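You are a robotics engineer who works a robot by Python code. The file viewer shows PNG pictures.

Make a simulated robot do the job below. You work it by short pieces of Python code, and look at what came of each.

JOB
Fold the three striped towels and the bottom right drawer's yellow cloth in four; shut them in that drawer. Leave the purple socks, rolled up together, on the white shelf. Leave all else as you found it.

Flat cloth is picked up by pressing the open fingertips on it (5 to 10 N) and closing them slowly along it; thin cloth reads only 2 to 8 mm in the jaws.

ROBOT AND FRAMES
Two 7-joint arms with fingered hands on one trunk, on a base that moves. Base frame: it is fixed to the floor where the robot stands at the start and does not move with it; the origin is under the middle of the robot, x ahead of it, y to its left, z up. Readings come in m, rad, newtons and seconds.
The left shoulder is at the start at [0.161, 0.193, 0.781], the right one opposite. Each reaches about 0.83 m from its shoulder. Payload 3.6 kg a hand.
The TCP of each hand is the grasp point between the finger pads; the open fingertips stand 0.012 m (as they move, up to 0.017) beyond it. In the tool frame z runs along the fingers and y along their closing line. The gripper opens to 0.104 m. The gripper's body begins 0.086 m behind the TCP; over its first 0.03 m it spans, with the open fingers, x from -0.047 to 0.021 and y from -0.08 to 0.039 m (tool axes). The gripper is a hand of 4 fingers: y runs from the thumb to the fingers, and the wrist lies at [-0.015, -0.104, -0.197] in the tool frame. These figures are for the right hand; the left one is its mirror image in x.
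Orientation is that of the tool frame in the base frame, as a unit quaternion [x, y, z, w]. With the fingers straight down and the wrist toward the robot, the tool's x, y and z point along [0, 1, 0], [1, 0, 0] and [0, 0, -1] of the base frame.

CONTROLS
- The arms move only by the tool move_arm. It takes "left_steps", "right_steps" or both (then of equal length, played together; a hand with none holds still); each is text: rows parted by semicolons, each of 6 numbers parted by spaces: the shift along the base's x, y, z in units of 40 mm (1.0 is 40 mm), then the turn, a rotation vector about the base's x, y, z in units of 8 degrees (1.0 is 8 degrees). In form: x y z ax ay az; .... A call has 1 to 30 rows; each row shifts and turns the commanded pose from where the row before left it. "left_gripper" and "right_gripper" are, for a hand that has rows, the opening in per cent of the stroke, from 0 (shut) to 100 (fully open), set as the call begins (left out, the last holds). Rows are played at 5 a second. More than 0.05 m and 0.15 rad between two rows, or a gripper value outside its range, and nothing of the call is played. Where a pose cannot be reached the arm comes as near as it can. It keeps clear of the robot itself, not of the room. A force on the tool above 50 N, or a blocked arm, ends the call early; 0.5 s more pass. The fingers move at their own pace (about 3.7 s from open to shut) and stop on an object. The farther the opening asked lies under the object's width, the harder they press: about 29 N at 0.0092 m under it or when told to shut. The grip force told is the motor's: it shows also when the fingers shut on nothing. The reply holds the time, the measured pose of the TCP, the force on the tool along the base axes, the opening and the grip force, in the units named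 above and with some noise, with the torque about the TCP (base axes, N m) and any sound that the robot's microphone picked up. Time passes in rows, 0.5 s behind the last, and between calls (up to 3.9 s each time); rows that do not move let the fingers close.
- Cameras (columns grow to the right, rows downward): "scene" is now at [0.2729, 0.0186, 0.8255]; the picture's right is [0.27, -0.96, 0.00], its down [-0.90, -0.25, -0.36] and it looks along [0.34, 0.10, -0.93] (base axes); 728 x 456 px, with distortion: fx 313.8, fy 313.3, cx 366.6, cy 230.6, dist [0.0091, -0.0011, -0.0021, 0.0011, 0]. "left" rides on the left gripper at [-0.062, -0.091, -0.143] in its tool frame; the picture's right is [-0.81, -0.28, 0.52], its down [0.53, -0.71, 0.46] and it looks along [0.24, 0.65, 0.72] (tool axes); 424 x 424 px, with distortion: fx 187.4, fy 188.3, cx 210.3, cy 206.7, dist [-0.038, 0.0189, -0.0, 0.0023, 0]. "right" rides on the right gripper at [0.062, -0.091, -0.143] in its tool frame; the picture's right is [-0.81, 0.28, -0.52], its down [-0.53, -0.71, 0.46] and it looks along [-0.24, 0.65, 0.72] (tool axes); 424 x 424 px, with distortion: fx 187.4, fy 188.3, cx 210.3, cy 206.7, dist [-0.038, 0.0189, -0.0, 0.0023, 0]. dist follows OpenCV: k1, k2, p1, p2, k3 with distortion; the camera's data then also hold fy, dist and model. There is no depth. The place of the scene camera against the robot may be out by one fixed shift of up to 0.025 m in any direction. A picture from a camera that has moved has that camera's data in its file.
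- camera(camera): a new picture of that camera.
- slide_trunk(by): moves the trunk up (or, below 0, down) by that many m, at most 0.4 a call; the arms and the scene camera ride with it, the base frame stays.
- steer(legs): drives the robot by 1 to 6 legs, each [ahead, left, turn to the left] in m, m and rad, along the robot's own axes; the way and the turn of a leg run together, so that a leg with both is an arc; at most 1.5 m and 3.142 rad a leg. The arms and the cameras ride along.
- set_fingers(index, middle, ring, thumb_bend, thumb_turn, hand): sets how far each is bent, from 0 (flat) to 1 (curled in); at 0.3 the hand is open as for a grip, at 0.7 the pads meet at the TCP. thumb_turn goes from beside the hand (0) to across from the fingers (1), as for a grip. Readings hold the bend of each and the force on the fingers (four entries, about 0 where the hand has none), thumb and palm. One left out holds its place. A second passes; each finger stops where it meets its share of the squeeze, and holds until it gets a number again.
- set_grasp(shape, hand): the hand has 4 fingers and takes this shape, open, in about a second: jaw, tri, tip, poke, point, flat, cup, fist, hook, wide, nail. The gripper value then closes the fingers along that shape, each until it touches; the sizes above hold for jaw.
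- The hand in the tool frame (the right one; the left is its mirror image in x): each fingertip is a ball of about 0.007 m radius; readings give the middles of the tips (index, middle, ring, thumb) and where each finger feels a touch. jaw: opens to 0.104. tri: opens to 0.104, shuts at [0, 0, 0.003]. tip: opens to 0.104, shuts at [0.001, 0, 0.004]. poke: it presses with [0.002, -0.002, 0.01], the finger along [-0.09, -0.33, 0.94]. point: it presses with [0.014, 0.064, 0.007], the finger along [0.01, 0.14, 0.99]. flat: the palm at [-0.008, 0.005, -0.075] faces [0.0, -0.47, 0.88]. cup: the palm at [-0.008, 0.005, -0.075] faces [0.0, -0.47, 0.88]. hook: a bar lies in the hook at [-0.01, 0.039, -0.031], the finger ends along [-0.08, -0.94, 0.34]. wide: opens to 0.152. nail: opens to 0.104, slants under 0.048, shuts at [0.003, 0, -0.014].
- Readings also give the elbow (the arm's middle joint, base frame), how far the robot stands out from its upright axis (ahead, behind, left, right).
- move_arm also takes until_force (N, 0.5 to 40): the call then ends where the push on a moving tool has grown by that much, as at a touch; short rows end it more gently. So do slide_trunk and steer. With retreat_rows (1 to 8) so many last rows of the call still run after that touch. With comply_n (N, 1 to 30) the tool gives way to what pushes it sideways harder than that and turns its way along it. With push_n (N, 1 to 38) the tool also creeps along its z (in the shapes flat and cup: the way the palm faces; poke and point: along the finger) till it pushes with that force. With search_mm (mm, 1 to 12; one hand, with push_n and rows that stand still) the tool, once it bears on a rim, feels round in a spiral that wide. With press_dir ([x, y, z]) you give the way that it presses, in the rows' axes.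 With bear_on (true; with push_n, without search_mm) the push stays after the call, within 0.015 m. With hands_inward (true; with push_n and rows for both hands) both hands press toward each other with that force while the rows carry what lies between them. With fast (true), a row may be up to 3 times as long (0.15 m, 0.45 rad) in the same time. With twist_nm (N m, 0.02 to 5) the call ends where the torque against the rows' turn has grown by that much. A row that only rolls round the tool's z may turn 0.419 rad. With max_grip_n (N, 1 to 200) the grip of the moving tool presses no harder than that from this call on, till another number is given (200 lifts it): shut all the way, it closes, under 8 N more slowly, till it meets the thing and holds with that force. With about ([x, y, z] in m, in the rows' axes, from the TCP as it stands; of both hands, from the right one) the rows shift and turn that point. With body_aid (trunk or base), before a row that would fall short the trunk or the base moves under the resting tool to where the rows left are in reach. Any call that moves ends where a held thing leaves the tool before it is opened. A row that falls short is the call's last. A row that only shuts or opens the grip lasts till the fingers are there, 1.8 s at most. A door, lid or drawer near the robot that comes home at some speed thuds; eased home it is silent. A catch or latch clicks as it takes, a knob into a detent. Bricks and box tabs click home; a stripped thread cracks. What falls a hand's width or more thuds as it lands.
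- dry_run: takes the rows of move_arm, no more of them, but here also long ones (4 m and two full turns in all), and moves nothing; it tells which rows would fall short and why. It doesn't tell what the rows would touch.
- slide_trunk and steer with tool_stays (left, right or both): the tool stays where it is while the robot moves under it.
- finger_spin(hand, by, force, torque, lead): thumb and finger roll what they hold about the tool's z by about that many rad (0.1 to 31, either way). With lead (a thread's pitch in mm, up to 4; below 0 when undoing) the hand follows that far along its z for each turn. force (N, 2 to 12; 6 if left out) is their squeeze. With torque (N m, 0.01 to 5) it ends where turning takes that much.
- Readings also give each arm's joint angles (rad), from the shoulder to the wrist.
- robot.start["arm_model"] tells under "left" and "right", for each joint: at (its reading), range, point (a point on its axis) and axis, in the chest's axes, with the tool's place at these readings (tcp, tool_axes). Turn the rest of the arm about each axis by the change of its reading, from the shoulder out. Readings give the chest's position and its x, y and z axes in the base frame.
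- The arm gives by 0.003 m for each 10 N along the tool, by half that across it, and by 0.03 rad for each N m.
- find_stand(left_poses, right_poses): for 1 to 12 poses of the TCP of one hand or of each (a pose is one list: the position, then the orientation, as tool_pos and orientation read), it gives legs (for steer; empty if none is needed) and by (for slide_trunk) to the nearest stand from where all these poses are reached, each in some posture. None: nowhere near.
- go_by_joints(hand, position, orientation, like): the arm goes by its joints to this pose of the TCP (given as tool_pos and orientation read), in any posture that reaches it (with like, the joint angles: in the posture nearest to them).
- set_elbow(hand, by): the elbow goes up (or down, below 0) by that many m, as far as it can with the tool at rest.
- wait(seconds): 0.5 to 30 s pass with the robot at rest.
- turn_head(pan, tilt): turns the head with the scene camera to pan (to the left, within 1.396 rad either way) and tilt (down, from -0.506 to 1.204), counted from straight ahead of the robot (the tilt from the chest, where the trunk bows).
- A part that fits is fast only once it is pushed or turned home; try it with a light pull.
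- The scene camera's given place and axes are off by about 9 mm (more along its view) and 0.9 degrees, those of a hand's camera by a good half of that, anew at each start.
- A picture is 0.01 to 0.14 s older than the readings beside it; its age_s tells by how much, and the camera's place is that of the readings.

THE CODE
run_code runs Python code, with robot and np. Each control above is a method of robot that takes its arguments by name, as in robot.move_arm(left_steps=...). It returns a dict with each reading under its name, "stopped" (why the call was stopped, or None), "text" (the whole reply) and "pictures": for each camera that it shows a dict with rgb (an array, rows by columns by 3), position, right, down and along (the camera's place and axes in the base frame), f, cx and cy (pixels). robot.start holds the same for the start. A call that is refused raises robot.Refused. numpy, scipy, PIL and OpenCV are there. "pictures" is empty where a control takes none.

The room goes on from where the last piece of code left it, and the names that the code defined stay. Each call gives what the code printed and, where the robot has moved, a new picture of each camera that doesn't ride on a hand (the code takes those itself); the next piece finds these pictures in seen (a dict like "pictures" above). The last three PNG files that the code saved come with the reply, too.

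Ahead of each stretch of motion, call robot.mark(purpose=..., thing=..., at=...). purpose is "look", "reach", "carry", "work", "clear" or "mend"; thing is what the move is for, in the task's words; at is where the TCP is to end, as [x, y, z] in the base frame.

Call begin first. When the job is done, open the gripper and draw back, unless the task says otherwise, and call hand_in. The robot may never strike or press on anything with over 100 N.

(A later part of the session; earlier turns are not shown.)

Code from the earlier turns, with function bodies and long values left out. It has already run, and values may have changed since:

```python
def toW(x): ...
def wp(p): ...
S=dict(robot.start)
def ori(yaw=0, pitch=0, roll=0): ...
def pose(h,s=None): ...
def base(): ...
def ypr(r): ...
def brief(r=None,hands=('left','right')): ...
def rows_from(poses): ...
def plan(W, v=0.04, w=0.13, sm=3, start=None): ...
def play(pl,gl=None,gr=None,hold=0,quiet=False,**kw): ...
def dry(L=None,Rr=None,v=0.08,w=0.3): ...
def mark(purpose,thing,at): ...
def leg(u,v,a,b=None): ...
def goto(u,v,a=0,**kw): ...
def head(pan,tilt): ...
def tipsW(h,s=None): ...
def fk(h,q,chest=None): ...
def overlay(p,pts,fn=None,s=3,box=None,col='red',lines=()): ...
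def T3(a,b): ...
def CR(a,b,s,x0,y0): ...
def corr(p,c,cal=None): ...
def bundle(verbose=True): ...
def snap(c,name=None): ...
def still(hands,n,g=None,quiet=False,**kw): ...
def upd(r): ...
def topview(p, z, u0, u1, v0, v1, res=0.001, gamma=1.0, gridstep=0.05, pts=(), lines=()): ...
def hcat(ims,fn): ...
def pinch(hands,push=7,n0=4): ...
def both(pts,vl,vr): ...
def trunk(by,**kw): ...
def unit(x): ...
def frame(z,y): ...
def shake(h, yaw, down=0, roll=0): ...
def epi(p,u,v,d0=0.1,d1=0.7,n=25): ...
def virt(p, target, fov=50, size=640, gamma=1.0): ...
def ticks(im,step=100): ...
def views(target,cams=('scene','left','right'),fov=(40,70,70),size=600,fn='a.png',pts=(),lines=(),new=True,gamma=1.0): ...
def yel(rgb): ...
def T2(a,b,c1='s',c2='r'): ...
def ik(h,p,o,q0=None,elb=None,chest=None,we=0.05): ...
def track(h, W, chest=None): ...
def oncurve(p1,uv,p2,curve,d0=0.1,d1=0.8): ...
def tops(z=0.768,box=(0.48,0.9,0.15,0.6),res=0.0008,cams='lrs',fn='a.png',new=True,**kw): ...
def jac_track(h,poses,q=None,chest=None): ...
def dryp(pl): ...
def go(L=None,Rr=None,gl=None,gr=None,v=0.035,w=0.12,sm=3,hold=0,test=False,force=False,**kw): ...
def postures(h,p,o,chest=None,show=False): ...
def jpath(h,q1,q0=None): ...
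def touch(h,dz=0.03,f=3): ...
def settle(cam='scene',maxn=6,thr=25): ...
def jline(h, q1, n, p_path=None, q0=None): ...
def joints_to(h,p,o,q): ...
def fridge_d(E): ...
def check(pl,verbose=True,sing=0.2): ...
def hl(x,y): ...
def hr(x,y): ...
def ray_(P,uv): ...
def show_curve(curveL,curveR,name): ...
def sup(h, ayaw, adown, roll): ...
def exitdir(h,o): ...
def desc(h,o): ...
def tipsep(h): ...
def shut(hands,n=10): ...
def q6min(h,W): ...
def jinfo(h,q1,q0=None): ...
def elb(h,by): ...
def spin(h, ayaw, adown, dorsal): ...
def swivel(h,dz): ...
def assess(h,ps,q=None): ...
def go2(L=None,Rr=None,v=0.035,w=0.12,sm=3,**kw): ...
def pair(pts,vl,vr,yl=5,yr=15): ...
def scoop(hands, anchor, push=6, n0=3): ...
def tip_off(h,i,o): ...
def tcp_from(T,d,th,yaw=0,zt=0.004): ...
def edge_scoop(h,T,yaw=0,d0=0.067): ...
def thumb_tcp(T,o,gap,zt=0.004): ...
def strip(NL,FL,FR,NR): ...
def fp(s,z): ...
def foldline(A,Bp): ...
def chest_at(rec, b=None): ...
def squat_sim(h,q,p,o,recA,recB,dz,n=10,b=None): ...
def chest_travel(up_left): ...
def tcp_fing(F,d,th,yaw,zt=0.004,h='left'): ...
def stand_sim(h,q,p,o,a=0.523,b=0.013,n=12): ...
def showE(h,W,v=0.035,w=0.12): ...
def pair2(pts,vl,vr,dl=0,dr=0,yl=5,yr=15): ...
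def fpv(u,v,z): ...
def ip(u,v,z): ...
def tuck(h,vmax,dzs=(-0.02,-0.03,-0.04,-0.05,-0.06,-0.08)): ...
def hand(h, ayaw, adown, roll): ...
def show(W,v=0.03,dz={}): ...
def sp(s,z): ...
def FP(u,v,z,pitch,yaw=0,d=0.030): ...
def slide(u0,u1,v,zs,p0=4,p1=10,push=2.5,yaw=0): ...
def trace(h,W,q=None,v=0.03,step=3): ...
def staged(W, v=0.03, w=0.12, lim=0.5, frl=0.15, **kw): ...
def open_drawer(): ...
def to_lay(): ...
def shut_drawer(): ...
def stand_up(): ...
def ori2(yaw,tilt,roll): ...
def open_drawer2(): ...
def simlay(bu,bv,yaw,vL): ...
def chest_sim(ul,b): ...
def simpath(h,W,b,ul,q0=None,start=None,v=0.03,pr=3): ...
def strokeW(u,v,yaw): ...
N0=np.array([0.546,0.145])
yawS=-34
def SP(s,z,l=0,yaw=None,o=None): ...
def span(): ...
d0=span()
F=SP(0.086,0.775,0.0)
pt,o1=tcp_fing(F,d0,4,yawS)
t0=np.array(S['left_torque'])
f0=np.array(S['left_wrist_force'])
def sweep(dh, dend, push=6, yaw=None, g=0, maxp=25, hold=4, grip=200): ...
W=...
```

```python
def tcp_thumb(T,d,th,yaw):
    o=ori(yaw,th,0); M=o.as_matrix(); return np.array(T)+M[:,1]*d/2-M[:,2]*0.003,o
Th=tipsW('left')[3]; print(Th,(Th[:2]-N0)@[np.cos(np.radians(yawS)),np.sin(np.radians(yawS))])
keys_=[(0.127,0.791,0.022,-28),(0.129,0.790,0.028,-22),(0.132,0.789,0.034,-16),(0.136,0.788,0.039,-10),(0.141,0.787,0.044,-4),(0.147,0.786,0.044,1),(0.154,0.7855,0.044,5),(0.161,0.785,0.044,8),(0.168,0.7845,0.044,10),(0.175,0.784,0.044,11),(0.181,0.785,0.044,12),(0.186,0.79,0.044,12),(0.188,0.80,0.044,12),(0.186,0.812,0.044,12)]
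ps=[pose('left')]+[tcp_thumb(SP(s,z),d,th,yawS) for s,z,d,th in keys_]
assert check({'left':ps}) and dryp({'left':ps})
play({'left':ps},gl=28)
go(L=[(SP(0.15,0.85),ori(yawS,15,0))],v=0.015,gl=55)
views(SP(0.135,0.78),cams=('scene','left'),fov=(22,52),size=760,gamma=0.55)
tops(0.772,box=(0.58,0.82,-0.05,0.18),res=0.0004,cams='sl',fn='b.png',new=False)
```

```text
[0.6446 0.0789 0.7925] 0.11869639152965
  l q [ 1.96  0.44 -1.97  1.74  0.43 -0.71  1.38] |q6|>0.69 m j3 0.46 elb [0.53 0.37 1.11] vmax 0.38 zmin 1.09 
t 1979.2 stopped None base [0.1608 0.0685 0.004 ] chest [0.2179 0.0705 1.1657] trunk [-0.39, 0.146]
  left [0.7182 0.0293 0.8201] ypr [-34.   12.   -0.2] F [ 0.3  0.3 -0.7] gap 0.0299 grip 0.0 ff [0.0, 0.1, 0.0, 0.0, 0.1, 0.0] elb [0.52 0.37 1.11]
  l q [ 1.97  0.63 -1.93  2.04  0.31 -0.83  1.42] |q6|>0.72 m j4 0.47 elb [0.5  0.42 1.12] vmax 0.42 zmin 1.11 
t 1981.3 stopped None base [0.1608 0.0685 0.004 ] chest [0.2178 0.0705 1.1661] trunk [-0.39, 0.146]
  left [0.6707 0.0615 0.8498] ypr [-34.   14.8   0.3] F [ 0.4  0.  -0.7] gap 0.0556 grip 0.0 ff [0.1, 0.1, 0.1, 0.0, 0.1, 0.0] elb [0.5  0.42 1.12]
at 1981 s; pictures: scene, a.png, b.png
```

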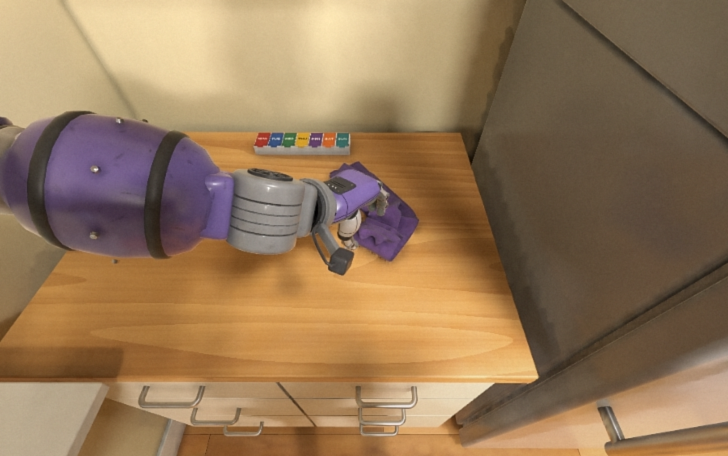

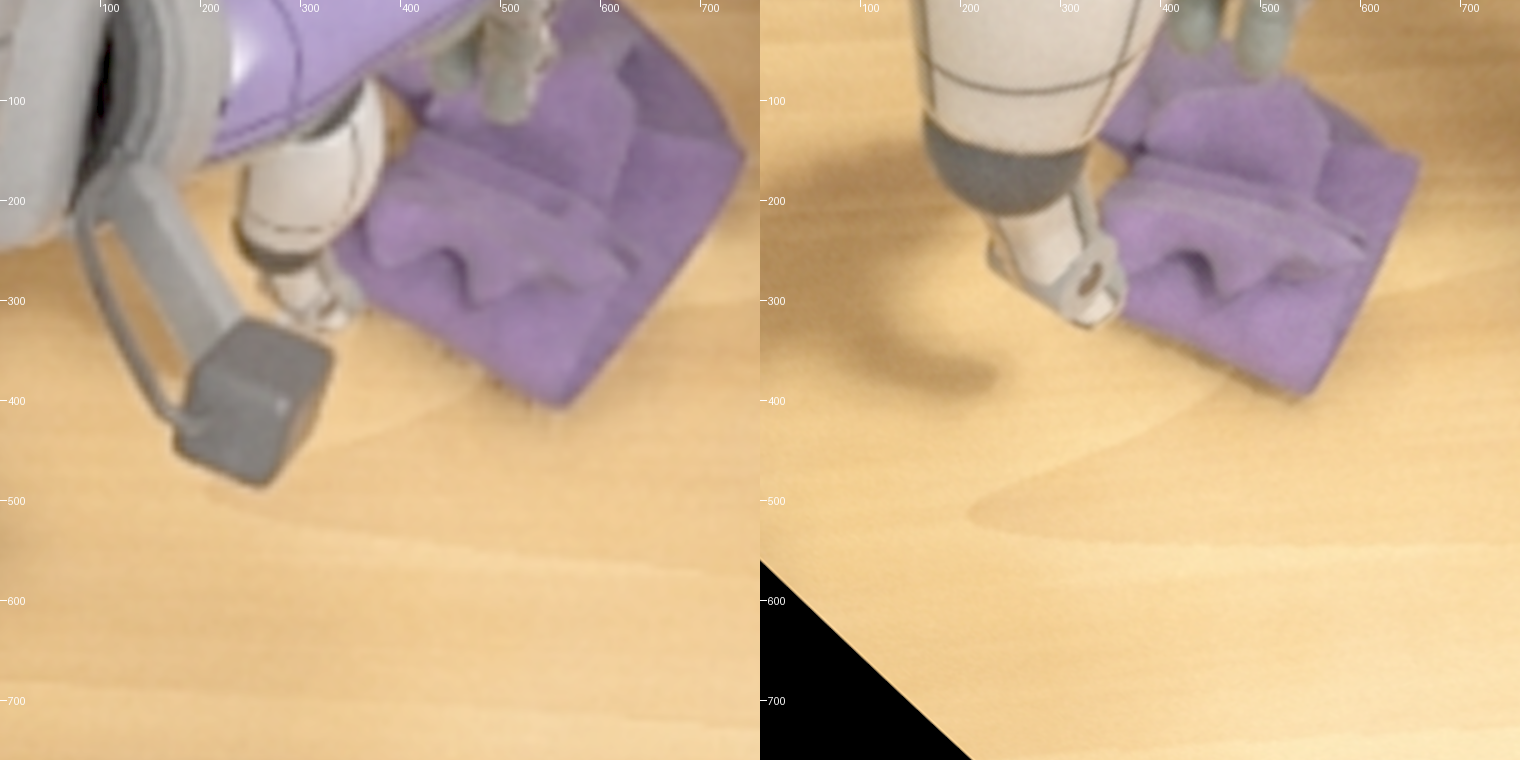

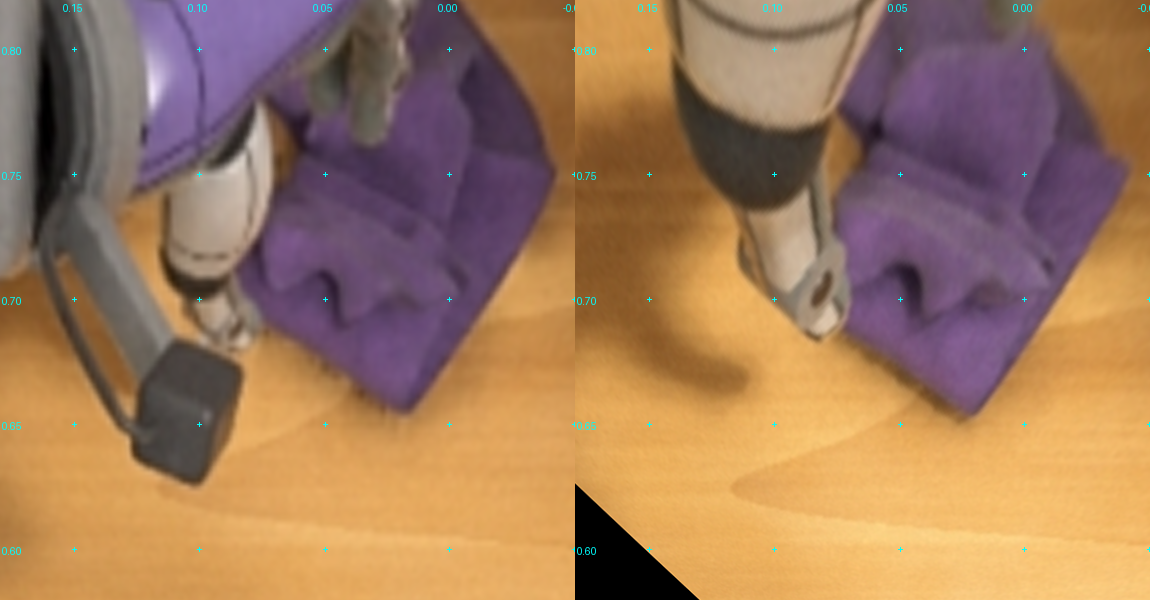

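```python
N0=np.array([0.674,0.053]); yawS=-34
mark('reach','purple socks, roll',SP(0.012,0.78))
d0=0.052; th=np.degrees(np.arcsin(0.011/d0)); pt,o1=tcp_thumb(SP(-0.016,0.769,-0.003),d0,th,yawS); print(th)
go(L=[(pt+[0,0,0.04],o1),(pt+[0,0,0.028],o1)],gl=37,v=0.01,hold=2)
print(span(),tipsW('left').round(3).tolist())
views(SP(0.03,0.775),cams=('scene','left'),fov=(34,64),size=760,gamma=0.55,pts=[np.r_[t[:2],0.765] for t in tipsW('left')[[0,1,3]]])
```

```text
12.212525268899482
  l q [ 1.89  0.53 -1.95  1.89  0.31 -0.79  1.42] |q6|>0.79 m j4 0.48 elb [0.51 0.4  1.09] vmax 0.42 zmin 1.09 
t 1983.1 stopped None base [0.1608 0.0685 0.004 ] chest [0.2179 0.0705 1.1656] trunk [-0.39, 0.146]
  left [0.6794 0.0452 0.8055] ypr [-34.   12.3  -0.2] F [ 0.3  0.9 -0.7] gap 0.038 grip 0.0 ff [0.1, 0.1, 0.0, 0.0, 0.1, 0.1] elb [0.51 0.4  1.09]
0.05320079886618247 [[0.698, 0.026, 0.807], [0.707, 0.039, 0.808], [0.716, 0.053, 0.811], [0.658, 0.06, 0.797]]
at 1983 s; pictures: scene, a.png
```

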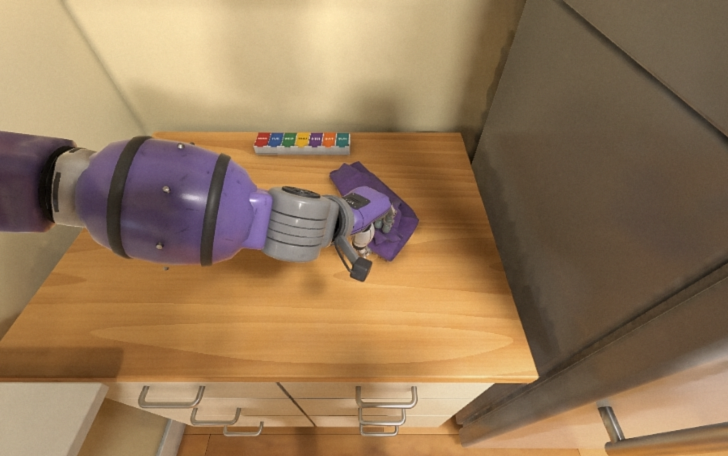

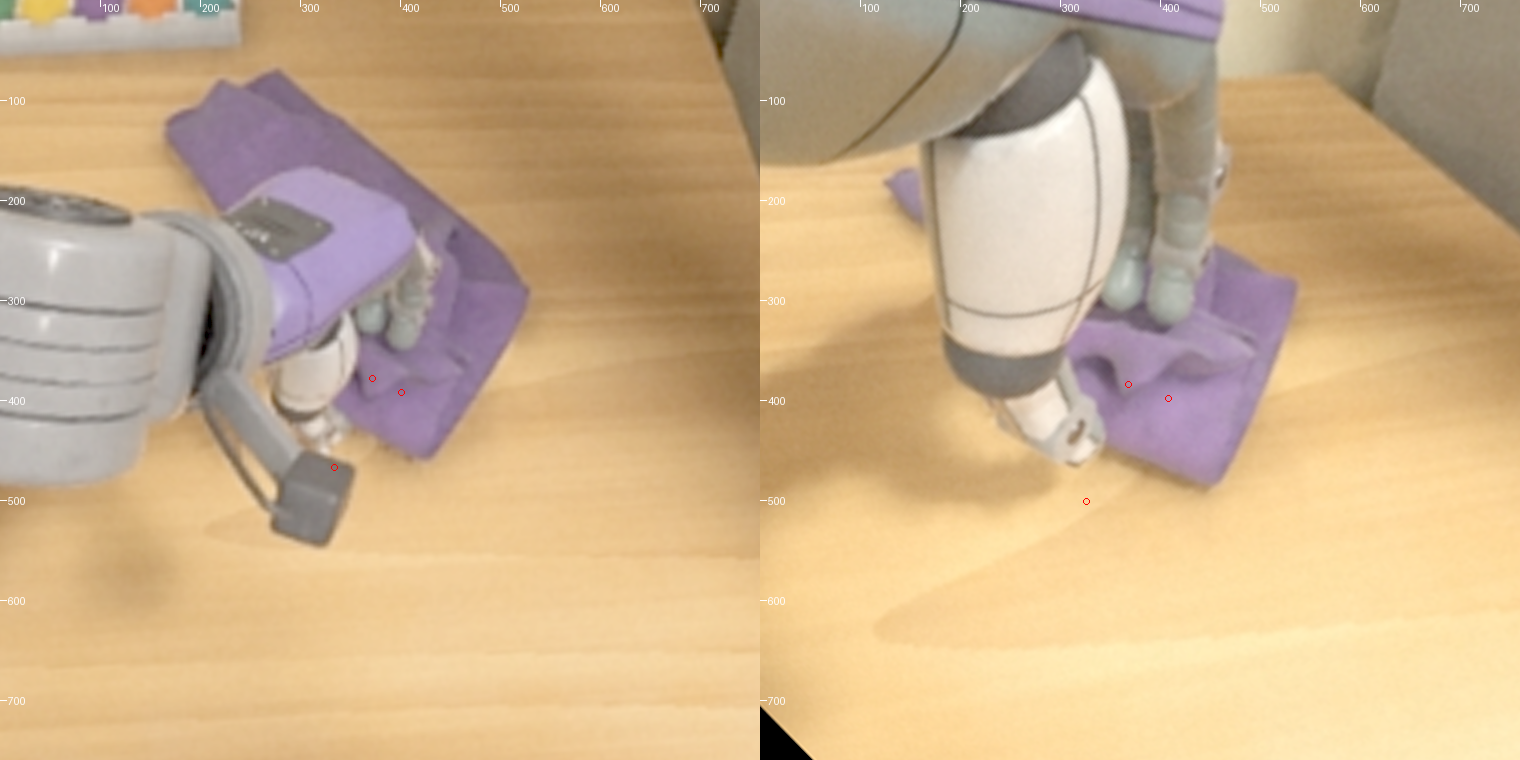

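```python
pt=pt+0.004*np.array([np.cos(np.radians(yawS)),np.sin(np.radians(yawS)),0])
t0=np.array(S['left_torque']); f0=np.array(S['left_wrist_force'])
r=play(plan({'left':[(pt+[0,0,0.018],o1),(pt-[0,0,0.006],o1)]},0.0035,0.1,1),until_force=3,quiet=True)
still(['left'],3,push_n=6)
print(tipsW('left').round(3).tolist(),np.array(S['left_torque'])-t0,np.array(S['left_wrist_force'])-f0)
views(SP(0.02,0.775),cams=('scene','left'),fov=(20,52),size=700,gamma=0.55)
```

```text
t 1986.5 stopped None base [0.1608 0.0685 0.004 ] chest [0.2176 0.0705 1.1657] trunk [-0.389, 0.147]
  left [0.6831 0.0438 0.7786] ypr [-34.   12.5   0.3] F [0.2 1.  4. ] gap 0.0395 grip 0.0 ff [0.0, 0.1, 0.0, 0.0, 0.6, 0.0] elb [0.51 0.39 1.07]
[[0.702, 0.023, 0.781], [0.711, 0.038, 0.781], [0.719, 0.051, 0.784], [0.662, 0.058, 0.77]] [ 0.03 -0.08  0.03] [-0.1  0.1  4.7]
at 1987 s; pictures: scene, a.png
```

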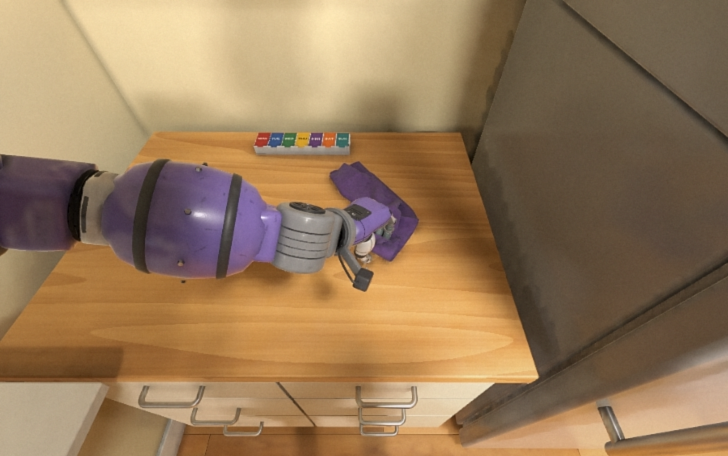

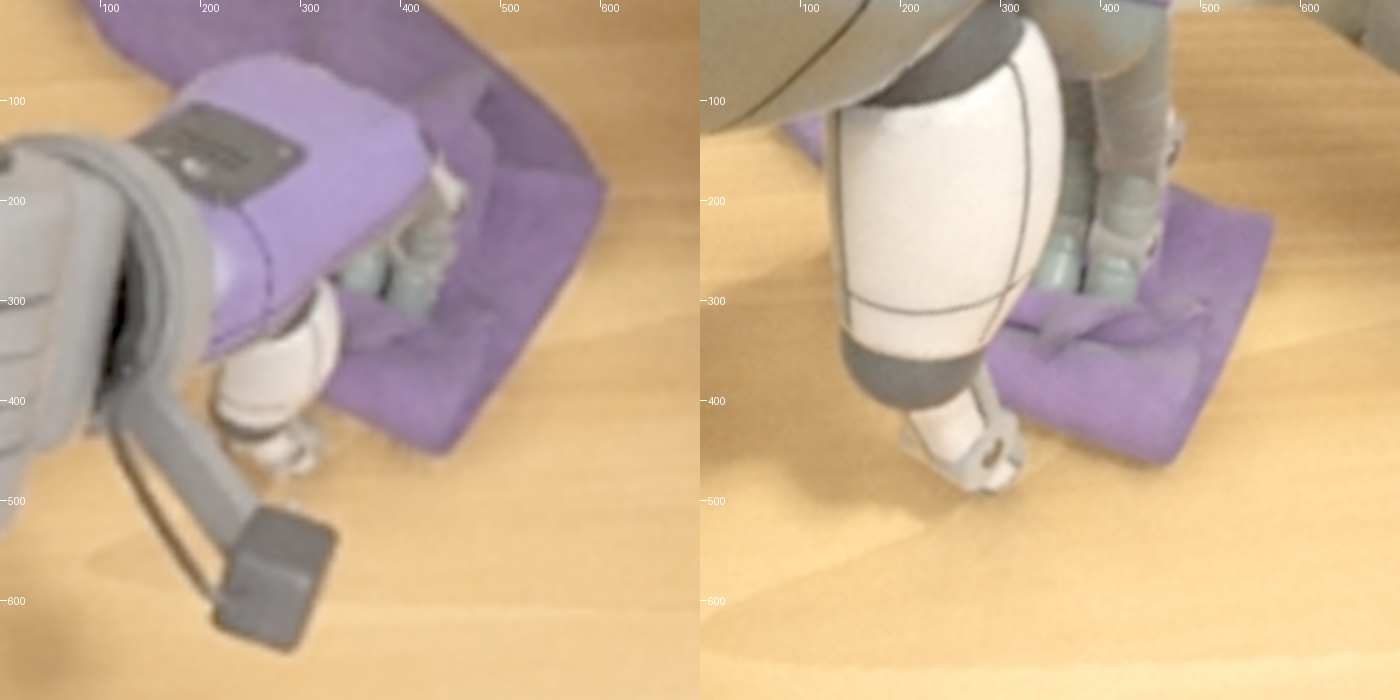

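```python
mark('work','purple socks: roll them up',(0.60,0.14,0.80))
sweep(0.0118,0.025,maxp=30)
views(SP(0.03,0.78),cams=('scene','left'),fov=(20,52),size=760,gamma=0.55)
```

```text
t 1988.9 stopped None base [0.1608 0.0685 0.004 ] chest [0.2173 0.0706 1.1657] trunk [-0.389, 0.147]
  left [0.6953 0.0348 0.7791] ypr [-34.1  28.3  -0. ] F [-0.5  1.   6.2] gap 0.0 grip 28.9 ff [0.0, 0.0, 0.0, 0.0, 0.0, 0.1] elb [0.47 0.41 1.01]
  tipsep [0.0185 0.0168 0.0112] [[0.701, 0.023, 0.779], [0.708, 0.037, 0.779], [0.712, 0.056, 0.78], [0.69, 0.038, 0.772]]
at 1989 s; pictures: scene, a.png
```

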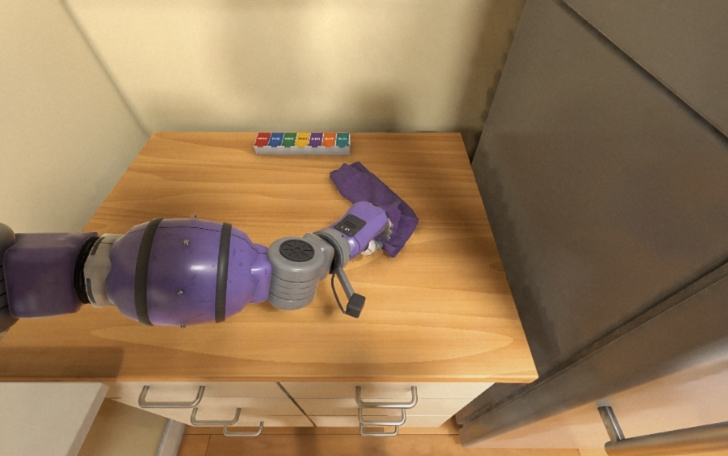

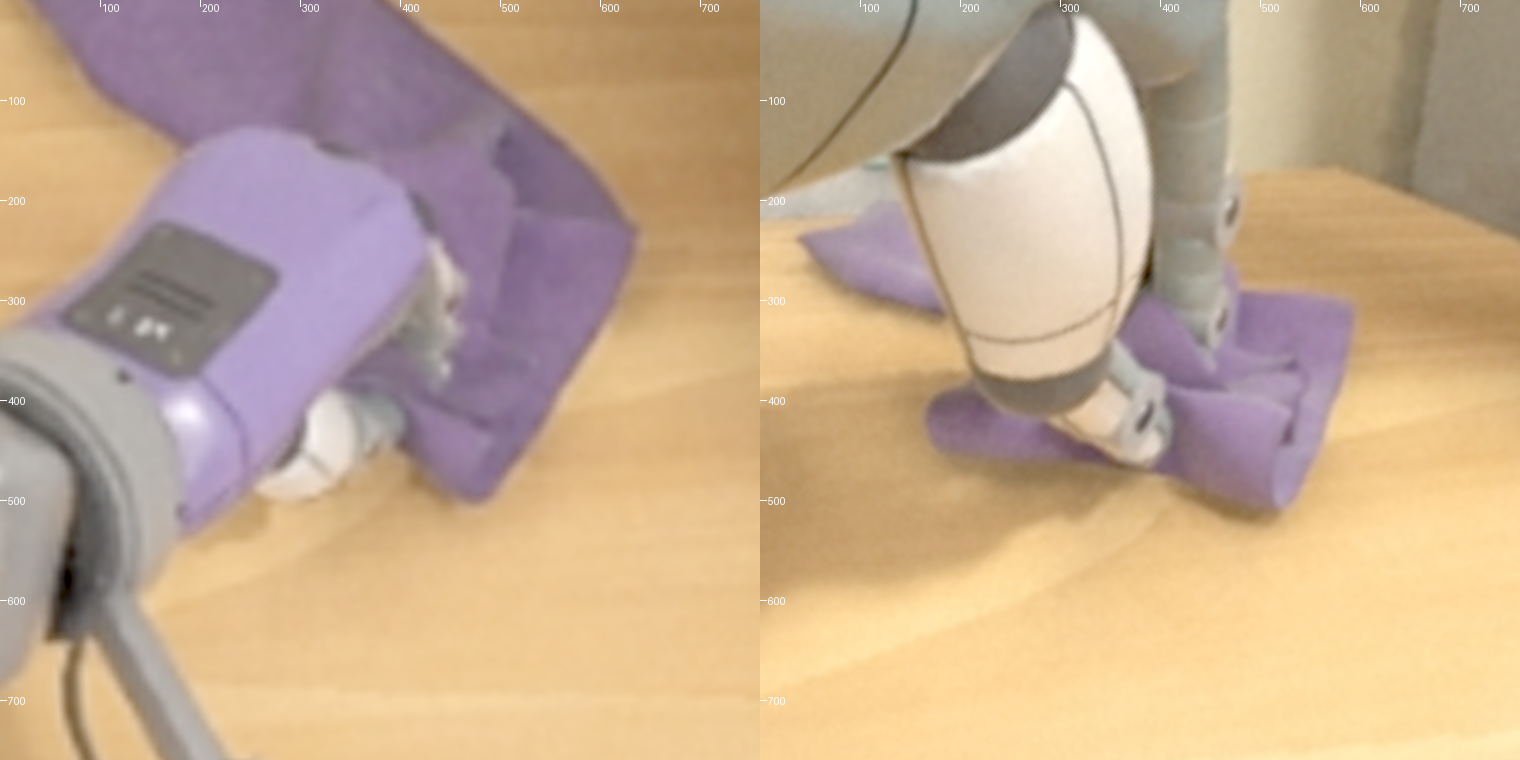

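```python
W=[((0.688,0.04,0.80),ori(-34,22,0)),((0.65,0.07,0.815),ori(-36,18,0)),((0.565,0.15,0.818),ori(-40,15,0))]
if go(L=W,test=True):
    go(L=W,v=[0.008,0.012,0.014],hold=1); print('leant' in S['text'],tipsep('left'))
    views((0.64,0.10,0.78),cams=('scene','left'),fov=(42,70),size=760,gamma=0.55)
    tops(0.768,box=(0.5,0.9,-0.05,0.25),res=0.0006,cams='sl',fn='b.png',new=False)
```

```text
l q [ 1.8   1.05 -2.    2.36  0.01 -0.73  1.34] |q6|>0.73 m j4 0.15 elb [0.4  0.52 1.09] vmax 0.52 zmin 1.02 
test True True
  l q [ 1.8   1.05 -2.    2.36  0.01 -0.73  1.34] |q6|>0.73 m j4 0.15 elb [0.4  0.52 1.09] vmax 0.52 zmin 1.02 
t 1993.1 stopped None base [0.1608 0.0685 0.004 ] chest [0.2181 0.0705 1.1649] trunk [-0.389, 0.147]
  left [0.565  0.1502 0.8139] ypr [-40.   14.5   0.1] F [ 0.7  0.1 -0.7] gap 0.0 grip 28.6 ff [0.0, 0.0, 0.0, 0.0, 0.1, 0.0] elb [0.4  0.52 1.09]
False [0.0175 0.0166 0.0093]
at 1993 s; pictures: scene, a.png, b.png
```

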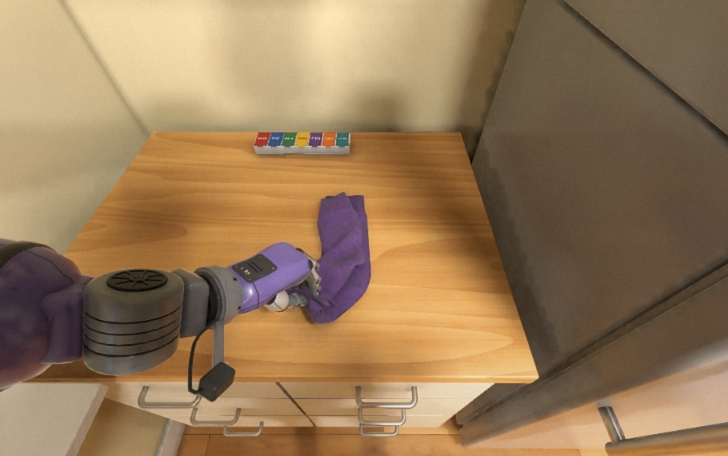

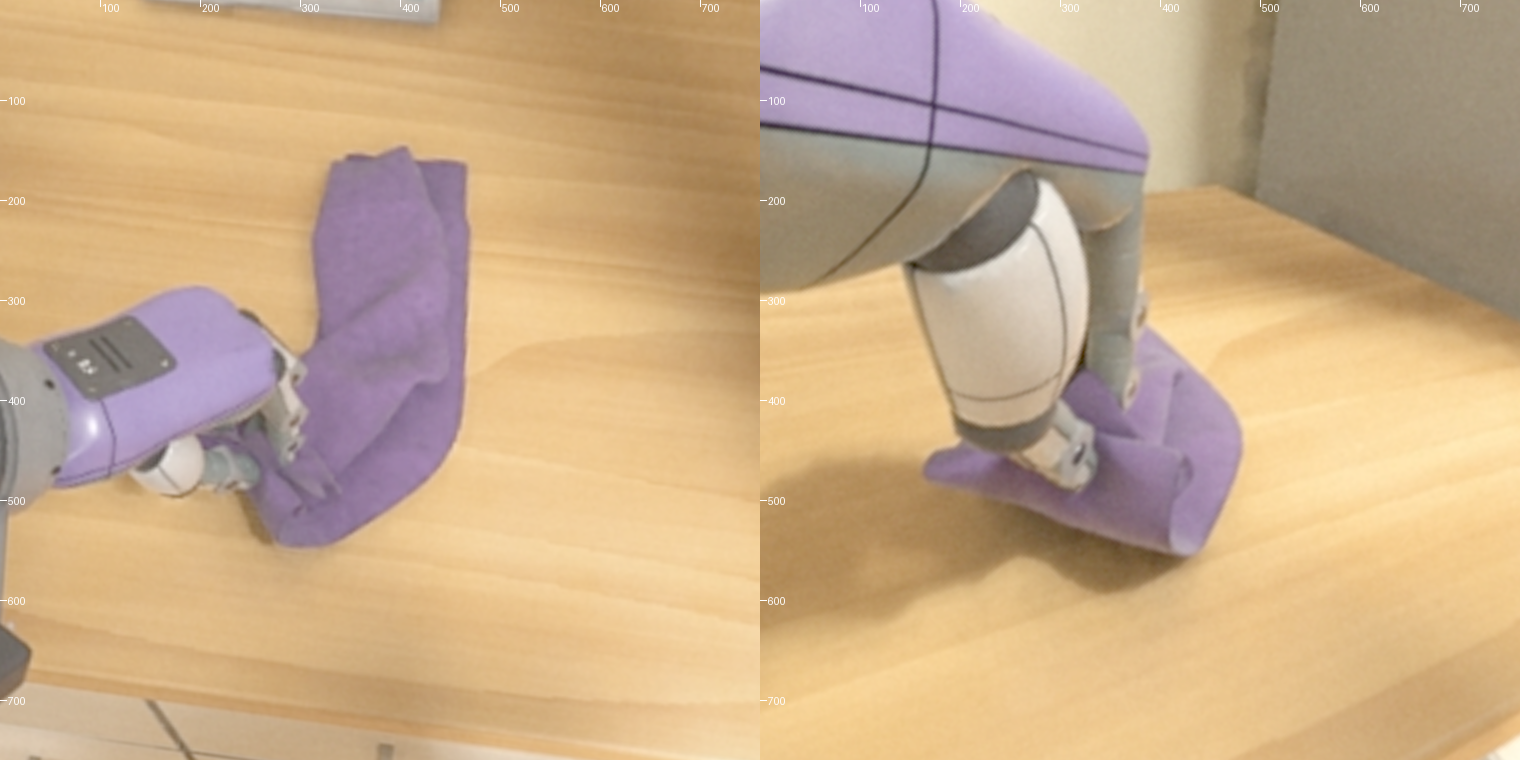

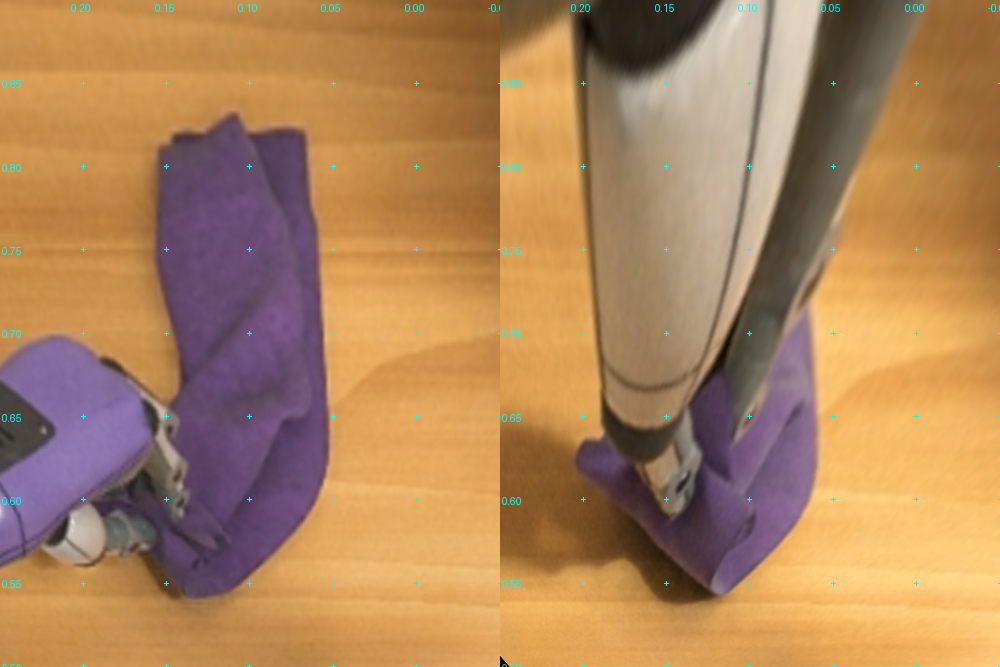

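```python
W=[((0.585,0.138,0.824),ori(-35,0,0)),((0.622,0.122,0.825),ori(-24,-17,0)),((0.653,0.112,0.81),ori(-15,-30,0)),((0.662,0.110,0.801),ori(-13,-33,0))]
if go(L=W,test=True):
    go(L=W,v=0.008,w=0.07,sm=2,hold=1); print('leant' in S['text'],tipsep('left'),tipsW('left').round(3).tolist())
    views((0.65,0.11,0.785),cams=('scene','left'),fov=(24,56),size=760,gamma=0.55)
```

```text
l q [ 2.05  0.34 -1.96  1.44  1.54 -1.12  0.9 ] |q6|>0.76 m j4 0.16 elb [0.54 0.34 1.14] vmax 0.51 zmin 1.10 
test True True
  l q [ 2.04  0.35 -1.95  1.44  1.53 -1.14  0.89] |q6|>0.76 m j4 0.16 elb [0.54 0.34 1.13] vmax 0.51 zmin 1.10 
t 1996.8 stopped None base [0.1608 0.0685 0.004 ] chest [0.2179 0.0705 1.1657] trunk [-0.389, 0.147]
  left [0.6614 0.1094 0.8009] ypr [-12.9 -33.2  -0.1] F [-0.2  1.5 -0.3] gap 0.0 grip 28.8 ff [0.0, 0.0, 0.0, 0.0, 0.1, 0.0] elb [0.54 0.34 1.13]
False [0.0151 0.0152 0.0084] [[0.664, 0.104, 0.793], [0.667, 0.118, 0.793], [0.668, 0.137, 0.801], [0.654, 0.112, 0.803]]
at 1997 s; pictures: scene, a.png
```

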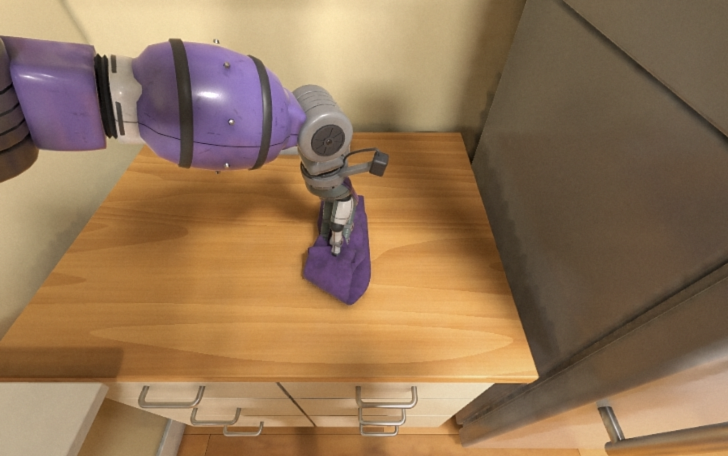

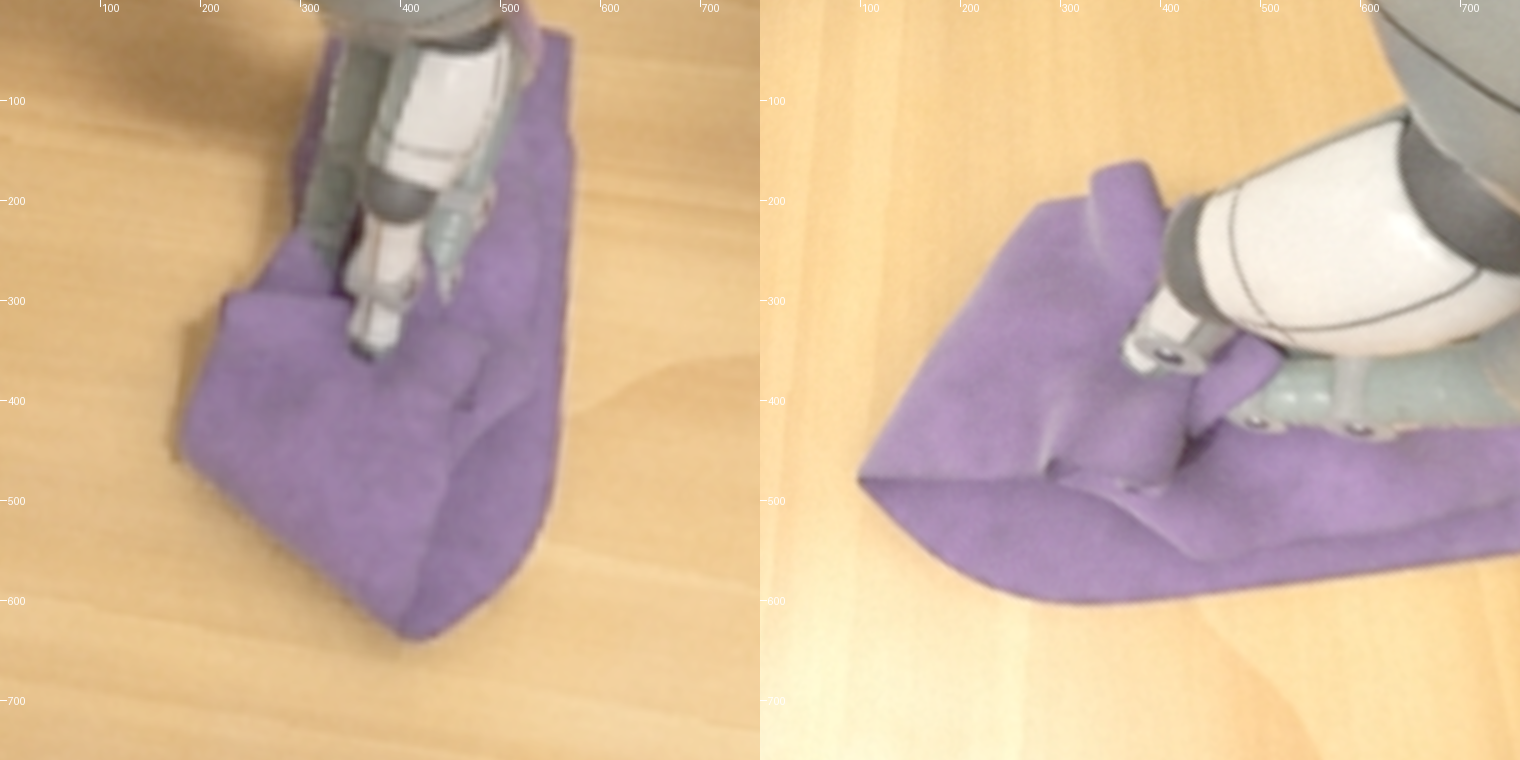

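```python
def release(yaw,dz=-0.002,g=36,dmax=0.052):
    Th=tipsW('left')[3]; y,th,_=ypr(pose('left')[1]); d=span(); a=np.array([np.cos(np.radians(yaw)),np.sin(np.radians(yaw)),0])
    p,o=pose('left'); M=o.as_matrix(); T0=p-M[:,1]*d/2+M[:,2]*0.003; h0=d*np.sin(np.radians(-th)); ps=[(p,o)]; n=8
    for i in range(1,n+1):
        di=min(dmax,d+0.0056*max(0,i-1)); t=th+(-4-th)*i/n
        ps.append(tcp_thumb(T0+a*0.0008*i+[0,0,dz*i/n],di,t,yaw))
    for k,(up,t) in enumerate([(0.004,0),(0.012,4),(0.022,8),(0.03,10)]): ps.append(tcp_thumb(T0+a*(0.007+0.001*k)+[0,0,dz+up],dmax,t,yaw))
    assert check({'left':ps}) and dryp({'left':ps})
    play({'left':ps},gl=g)
release(-13)
go(L=[((0.63,0.125,0.855),ori(-18,14,0))],v=0.014,gl=45)
views((0.65,0.11,0.78),cams=('scene','left'),fov=(28,60),size=760,gamma=0.55)
tops(0.775,box=(0.54,0.86,0.0,0.22),res=0.0005,cams='sl',fn='b.png',new=False)
```

```text
l q [ 2.05  0.57 -2.02  2.02  0.42 -1.09  1.7 ] |q6|>0.95 m j4 0.50 elb [0.51 0.41 1.13] vmax 0.41 zmin 1.13 
t 1999.8 stopped None base [0.1608 0.0685 0.004 ] chest [0.2179 0.0704 1.1658] trunk [-0.389, 0.147]
  left [0.6887 0.1038 0.8388] ypr [-13.   10.2  -0.1] F [ 0.9  0.7 -0.5] gap 0.0369 grip 0.0 ff [0.0, 0.0, 0.0, 0.0, 0.0, 0.1] elb [0.51 0.41 1.14]
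  l q [ 2.05  0.73 -2.08  2.29  0.22 -1.16  1.73] |q6|>1.09 m j4 0.22 elb [0.49 0.45 1.14] vmax 0.45 zmin 1.14 
t 2001.9 stopped None base [0.1608 0.0685 0.004 ] chest [0.2179 0.0706 1.1654] trunk [-0.389, 0.147]
  left [0.6296 0.1253 0.8544] ypr [-18.   14.2   0.1] F [ 0.7  0.4 -0.7] gap 0.0455 grip 0.1 ff [0.0, 0.1, 0.0, 0.0, 0.0, 0.1] elb [0.48 0.45 1.13]
at 2002 s; pictures: scene, a.png, b.png
```

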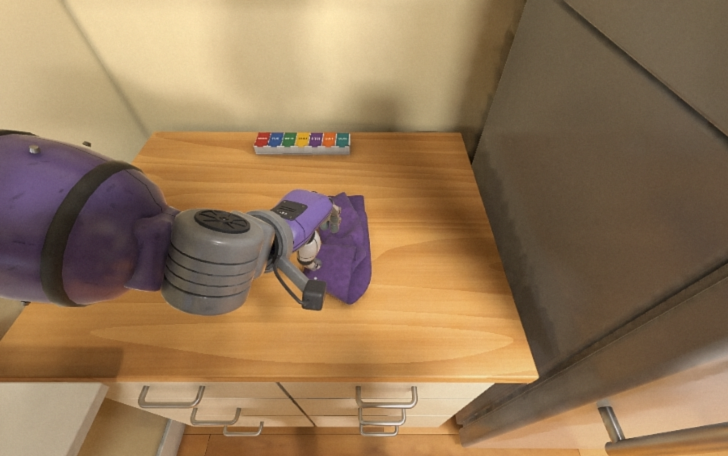

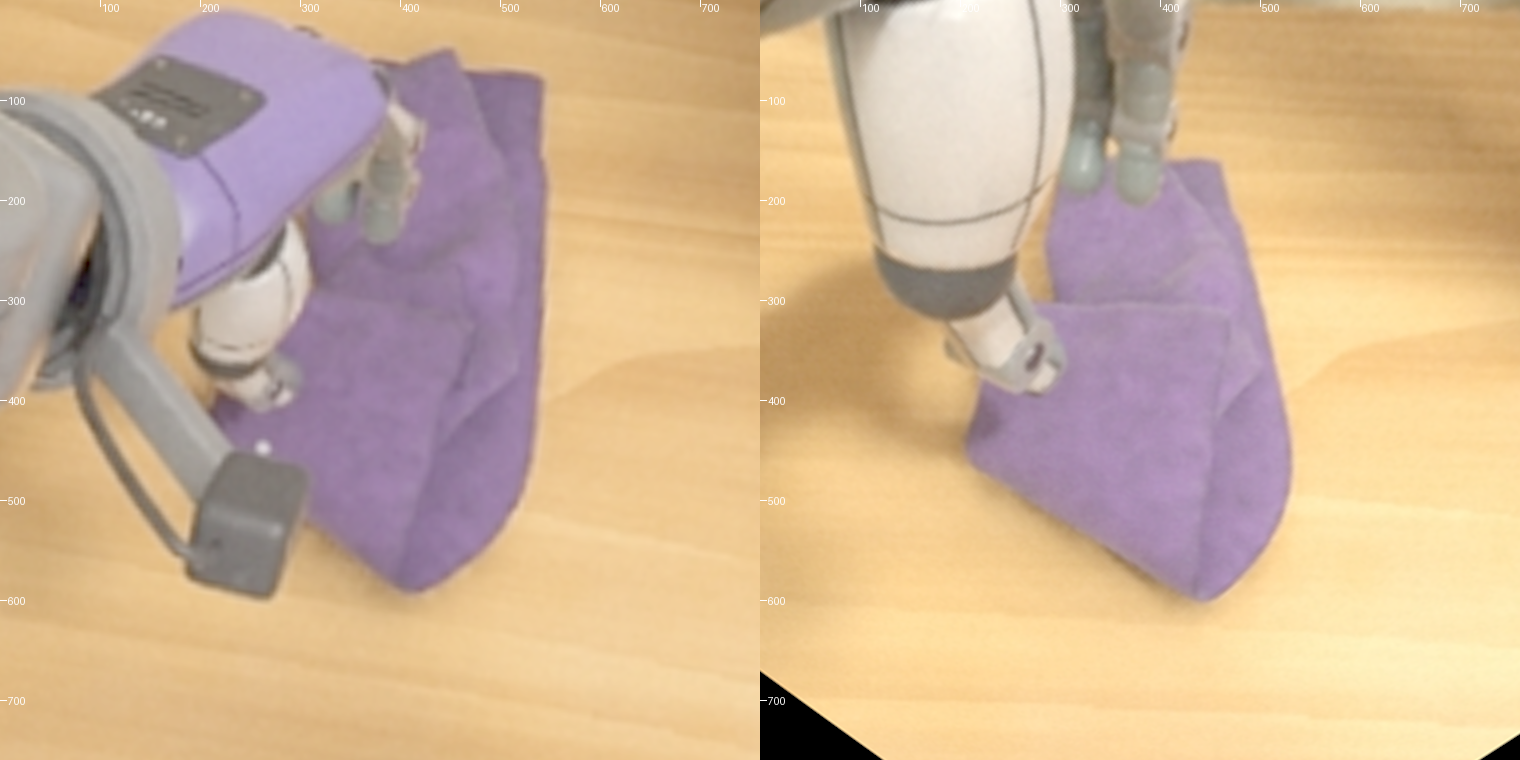

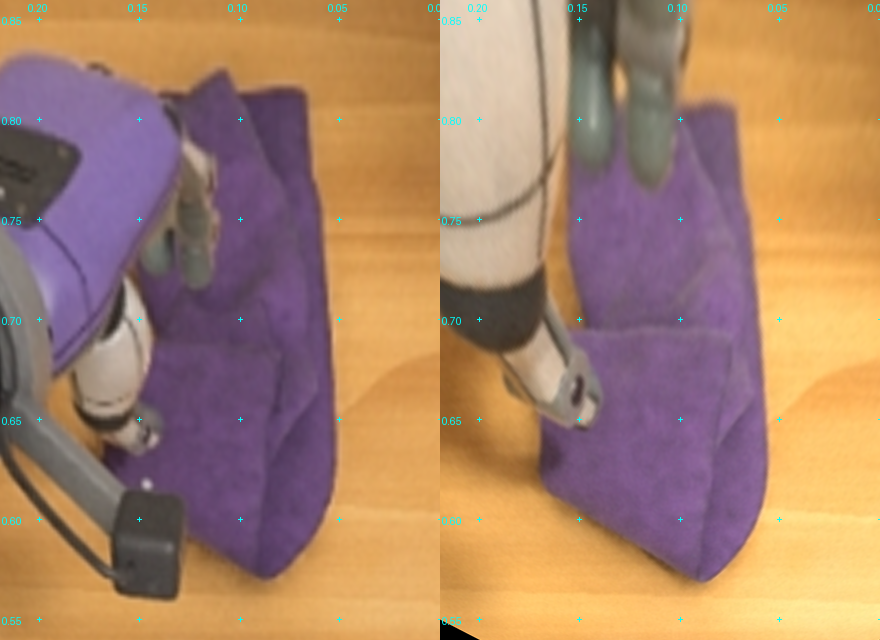

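```python
N0=np.array([0.587,0.119]); yawS=-16
mark('reach','purple socks, roll',SP(0.015,0.78))
d0=span(); th=np.degrees(np.arcsin(0.0115/d0)); pt,o1=tcp_thumb(SP(-0.014,0.769,0.0),d0,th,yawS); print(d0,th)
go(L=[(pt+[0.004,0,0.05],o1),(pt+[0,0,0.03],o1)],v=0.01)
t0=np.array(S['left_torque']); f0=np.array(S['left_wrist_force'])
r=play(plan({'left':[(pt+[0,0,0.018],o1),(pt-[0,0,0.006],o1)]},0.0035,0.1,1),until_force=3,quiet=True)
still(['left'],3,push_n=6)
print(tipsW('left').round(3).tolist(),np.array(S['left_torque'])-t0,np.array(S['left_wrist_force'])-f0)
views(SP(0.03,0.775),cams=('scene','left'),fov=(24,56),size=700,gamma=0.55)
```

```text
0.06134217554016162 10.805346368363365
  l q [ 1.93  0.64 -2.1   2.26  0.16 -1.25  1.8 ] |q6|>1.17 m j4 0.22 elb [0.49 0.43 1.1 ] vmax 0.45 zmin 1.10 
t 2003.7 stopped None base [0.1608 0.0685 0.004 ] chest [0.2178 0.0705 1.1659] trunk [-0.389, 0.147]
  left [0.6027 0.1148 0.808 ] ypr [-15.8  10.7   0. ] F [ 0.7  0.6 -0.4] gap 0.0455 grip 0.1 ff [0.0, 0.1, 0.0, 0.1, 0.0, 0.0] elb [0.49 0.43 1.1 ]
t 2007.2 stopped None base [0.1608 0.0685 0.004 ] chest [0.2178 0.0703 1.1648] trunk [-0.389, 0.148]
  left [0.6026 0.1143 0.7788] ypr [-15.8  11.1   0.1] F [0.9 0.6 3.8] gap 0.046 grip 0.0 ff [0.1, 0.1, 0.0, 0.0, 0.0, 0.1] elb [0.49 0.42 1.08]
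[[0.63, 0.1, 0.781], [0.635, 0.117, 0.78], [0.639, 0.131, 0.785], [0.574, 0.122, 0.77]] [ 0.05 -0.12  0.02] [0.2 0.  4.2]
at 2007 s; pictures: scene, a.png
```

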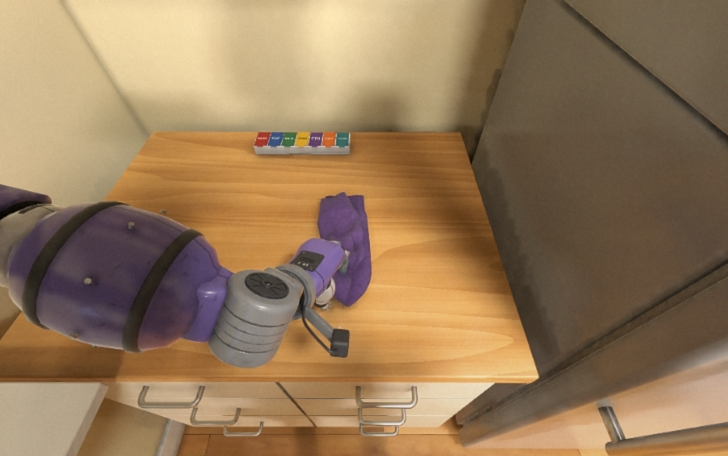

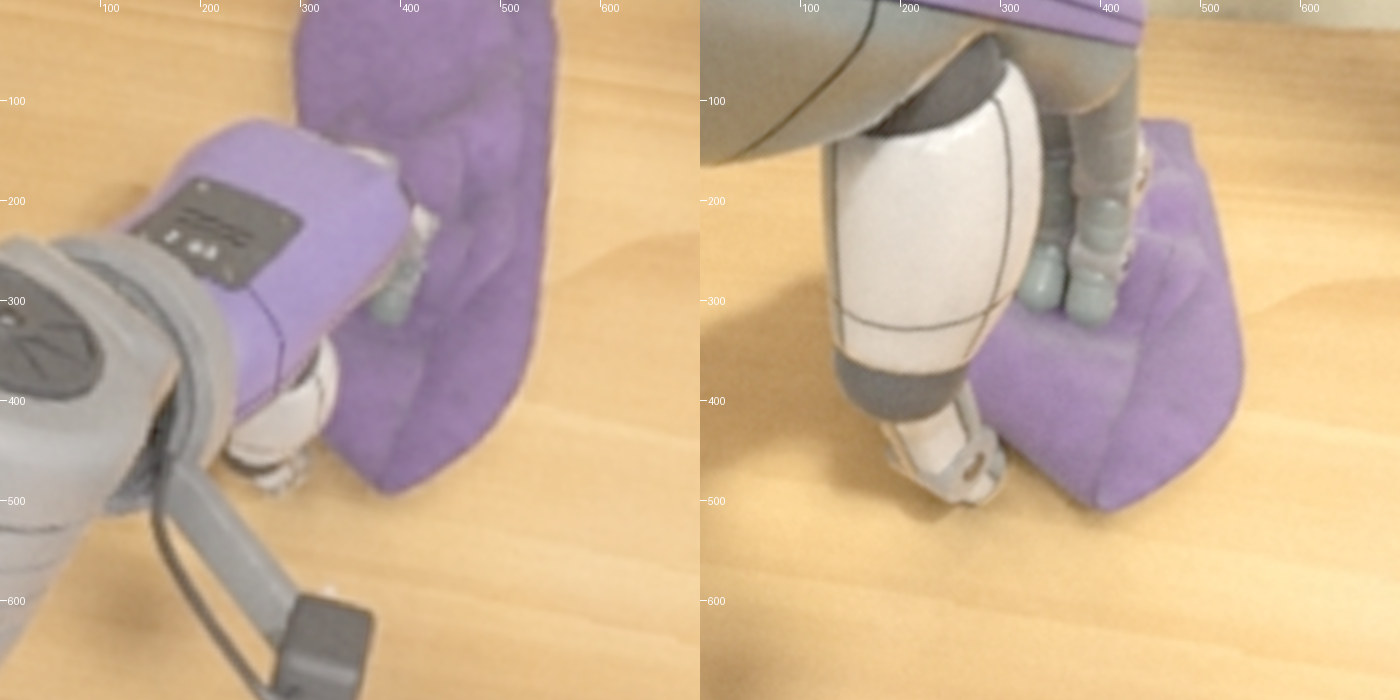

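```python
mark('work','purple socks: roll them up',(0.68,0.11,0.805))
sweep(0.013,0.026,maxp=30)
views(SP(0.035,0.78),cams=('scene','left'),fov=(24,56),size=760,gamma=0.55)
```

```text
t 2009.7 stopped None base [0.1608 0.0685 0.004 ] chest [0.2176 0.0702 1.1648] trunk [-0.389, 0.148]
  left [0.6185 0.1089 0.78  ] ypr [-16.2  29.   -0.1] F [ 1.4 -0.9  6.2] gap 0.0 grip 28.6 ff [0.0, 0.0, 0.0, 0.0, 0.0, 0.0] elb [0.48 0.43 1.04]
  tipsep [0.0172 0.019  0.0119] [[0.625, 0.101, 0.779], [0.631, 0.117, 0.781], [0.627, 0.135, 0.781], [0.611, 0.109, 0.772]]
at 2010 s; pictures: scene, a.png
```

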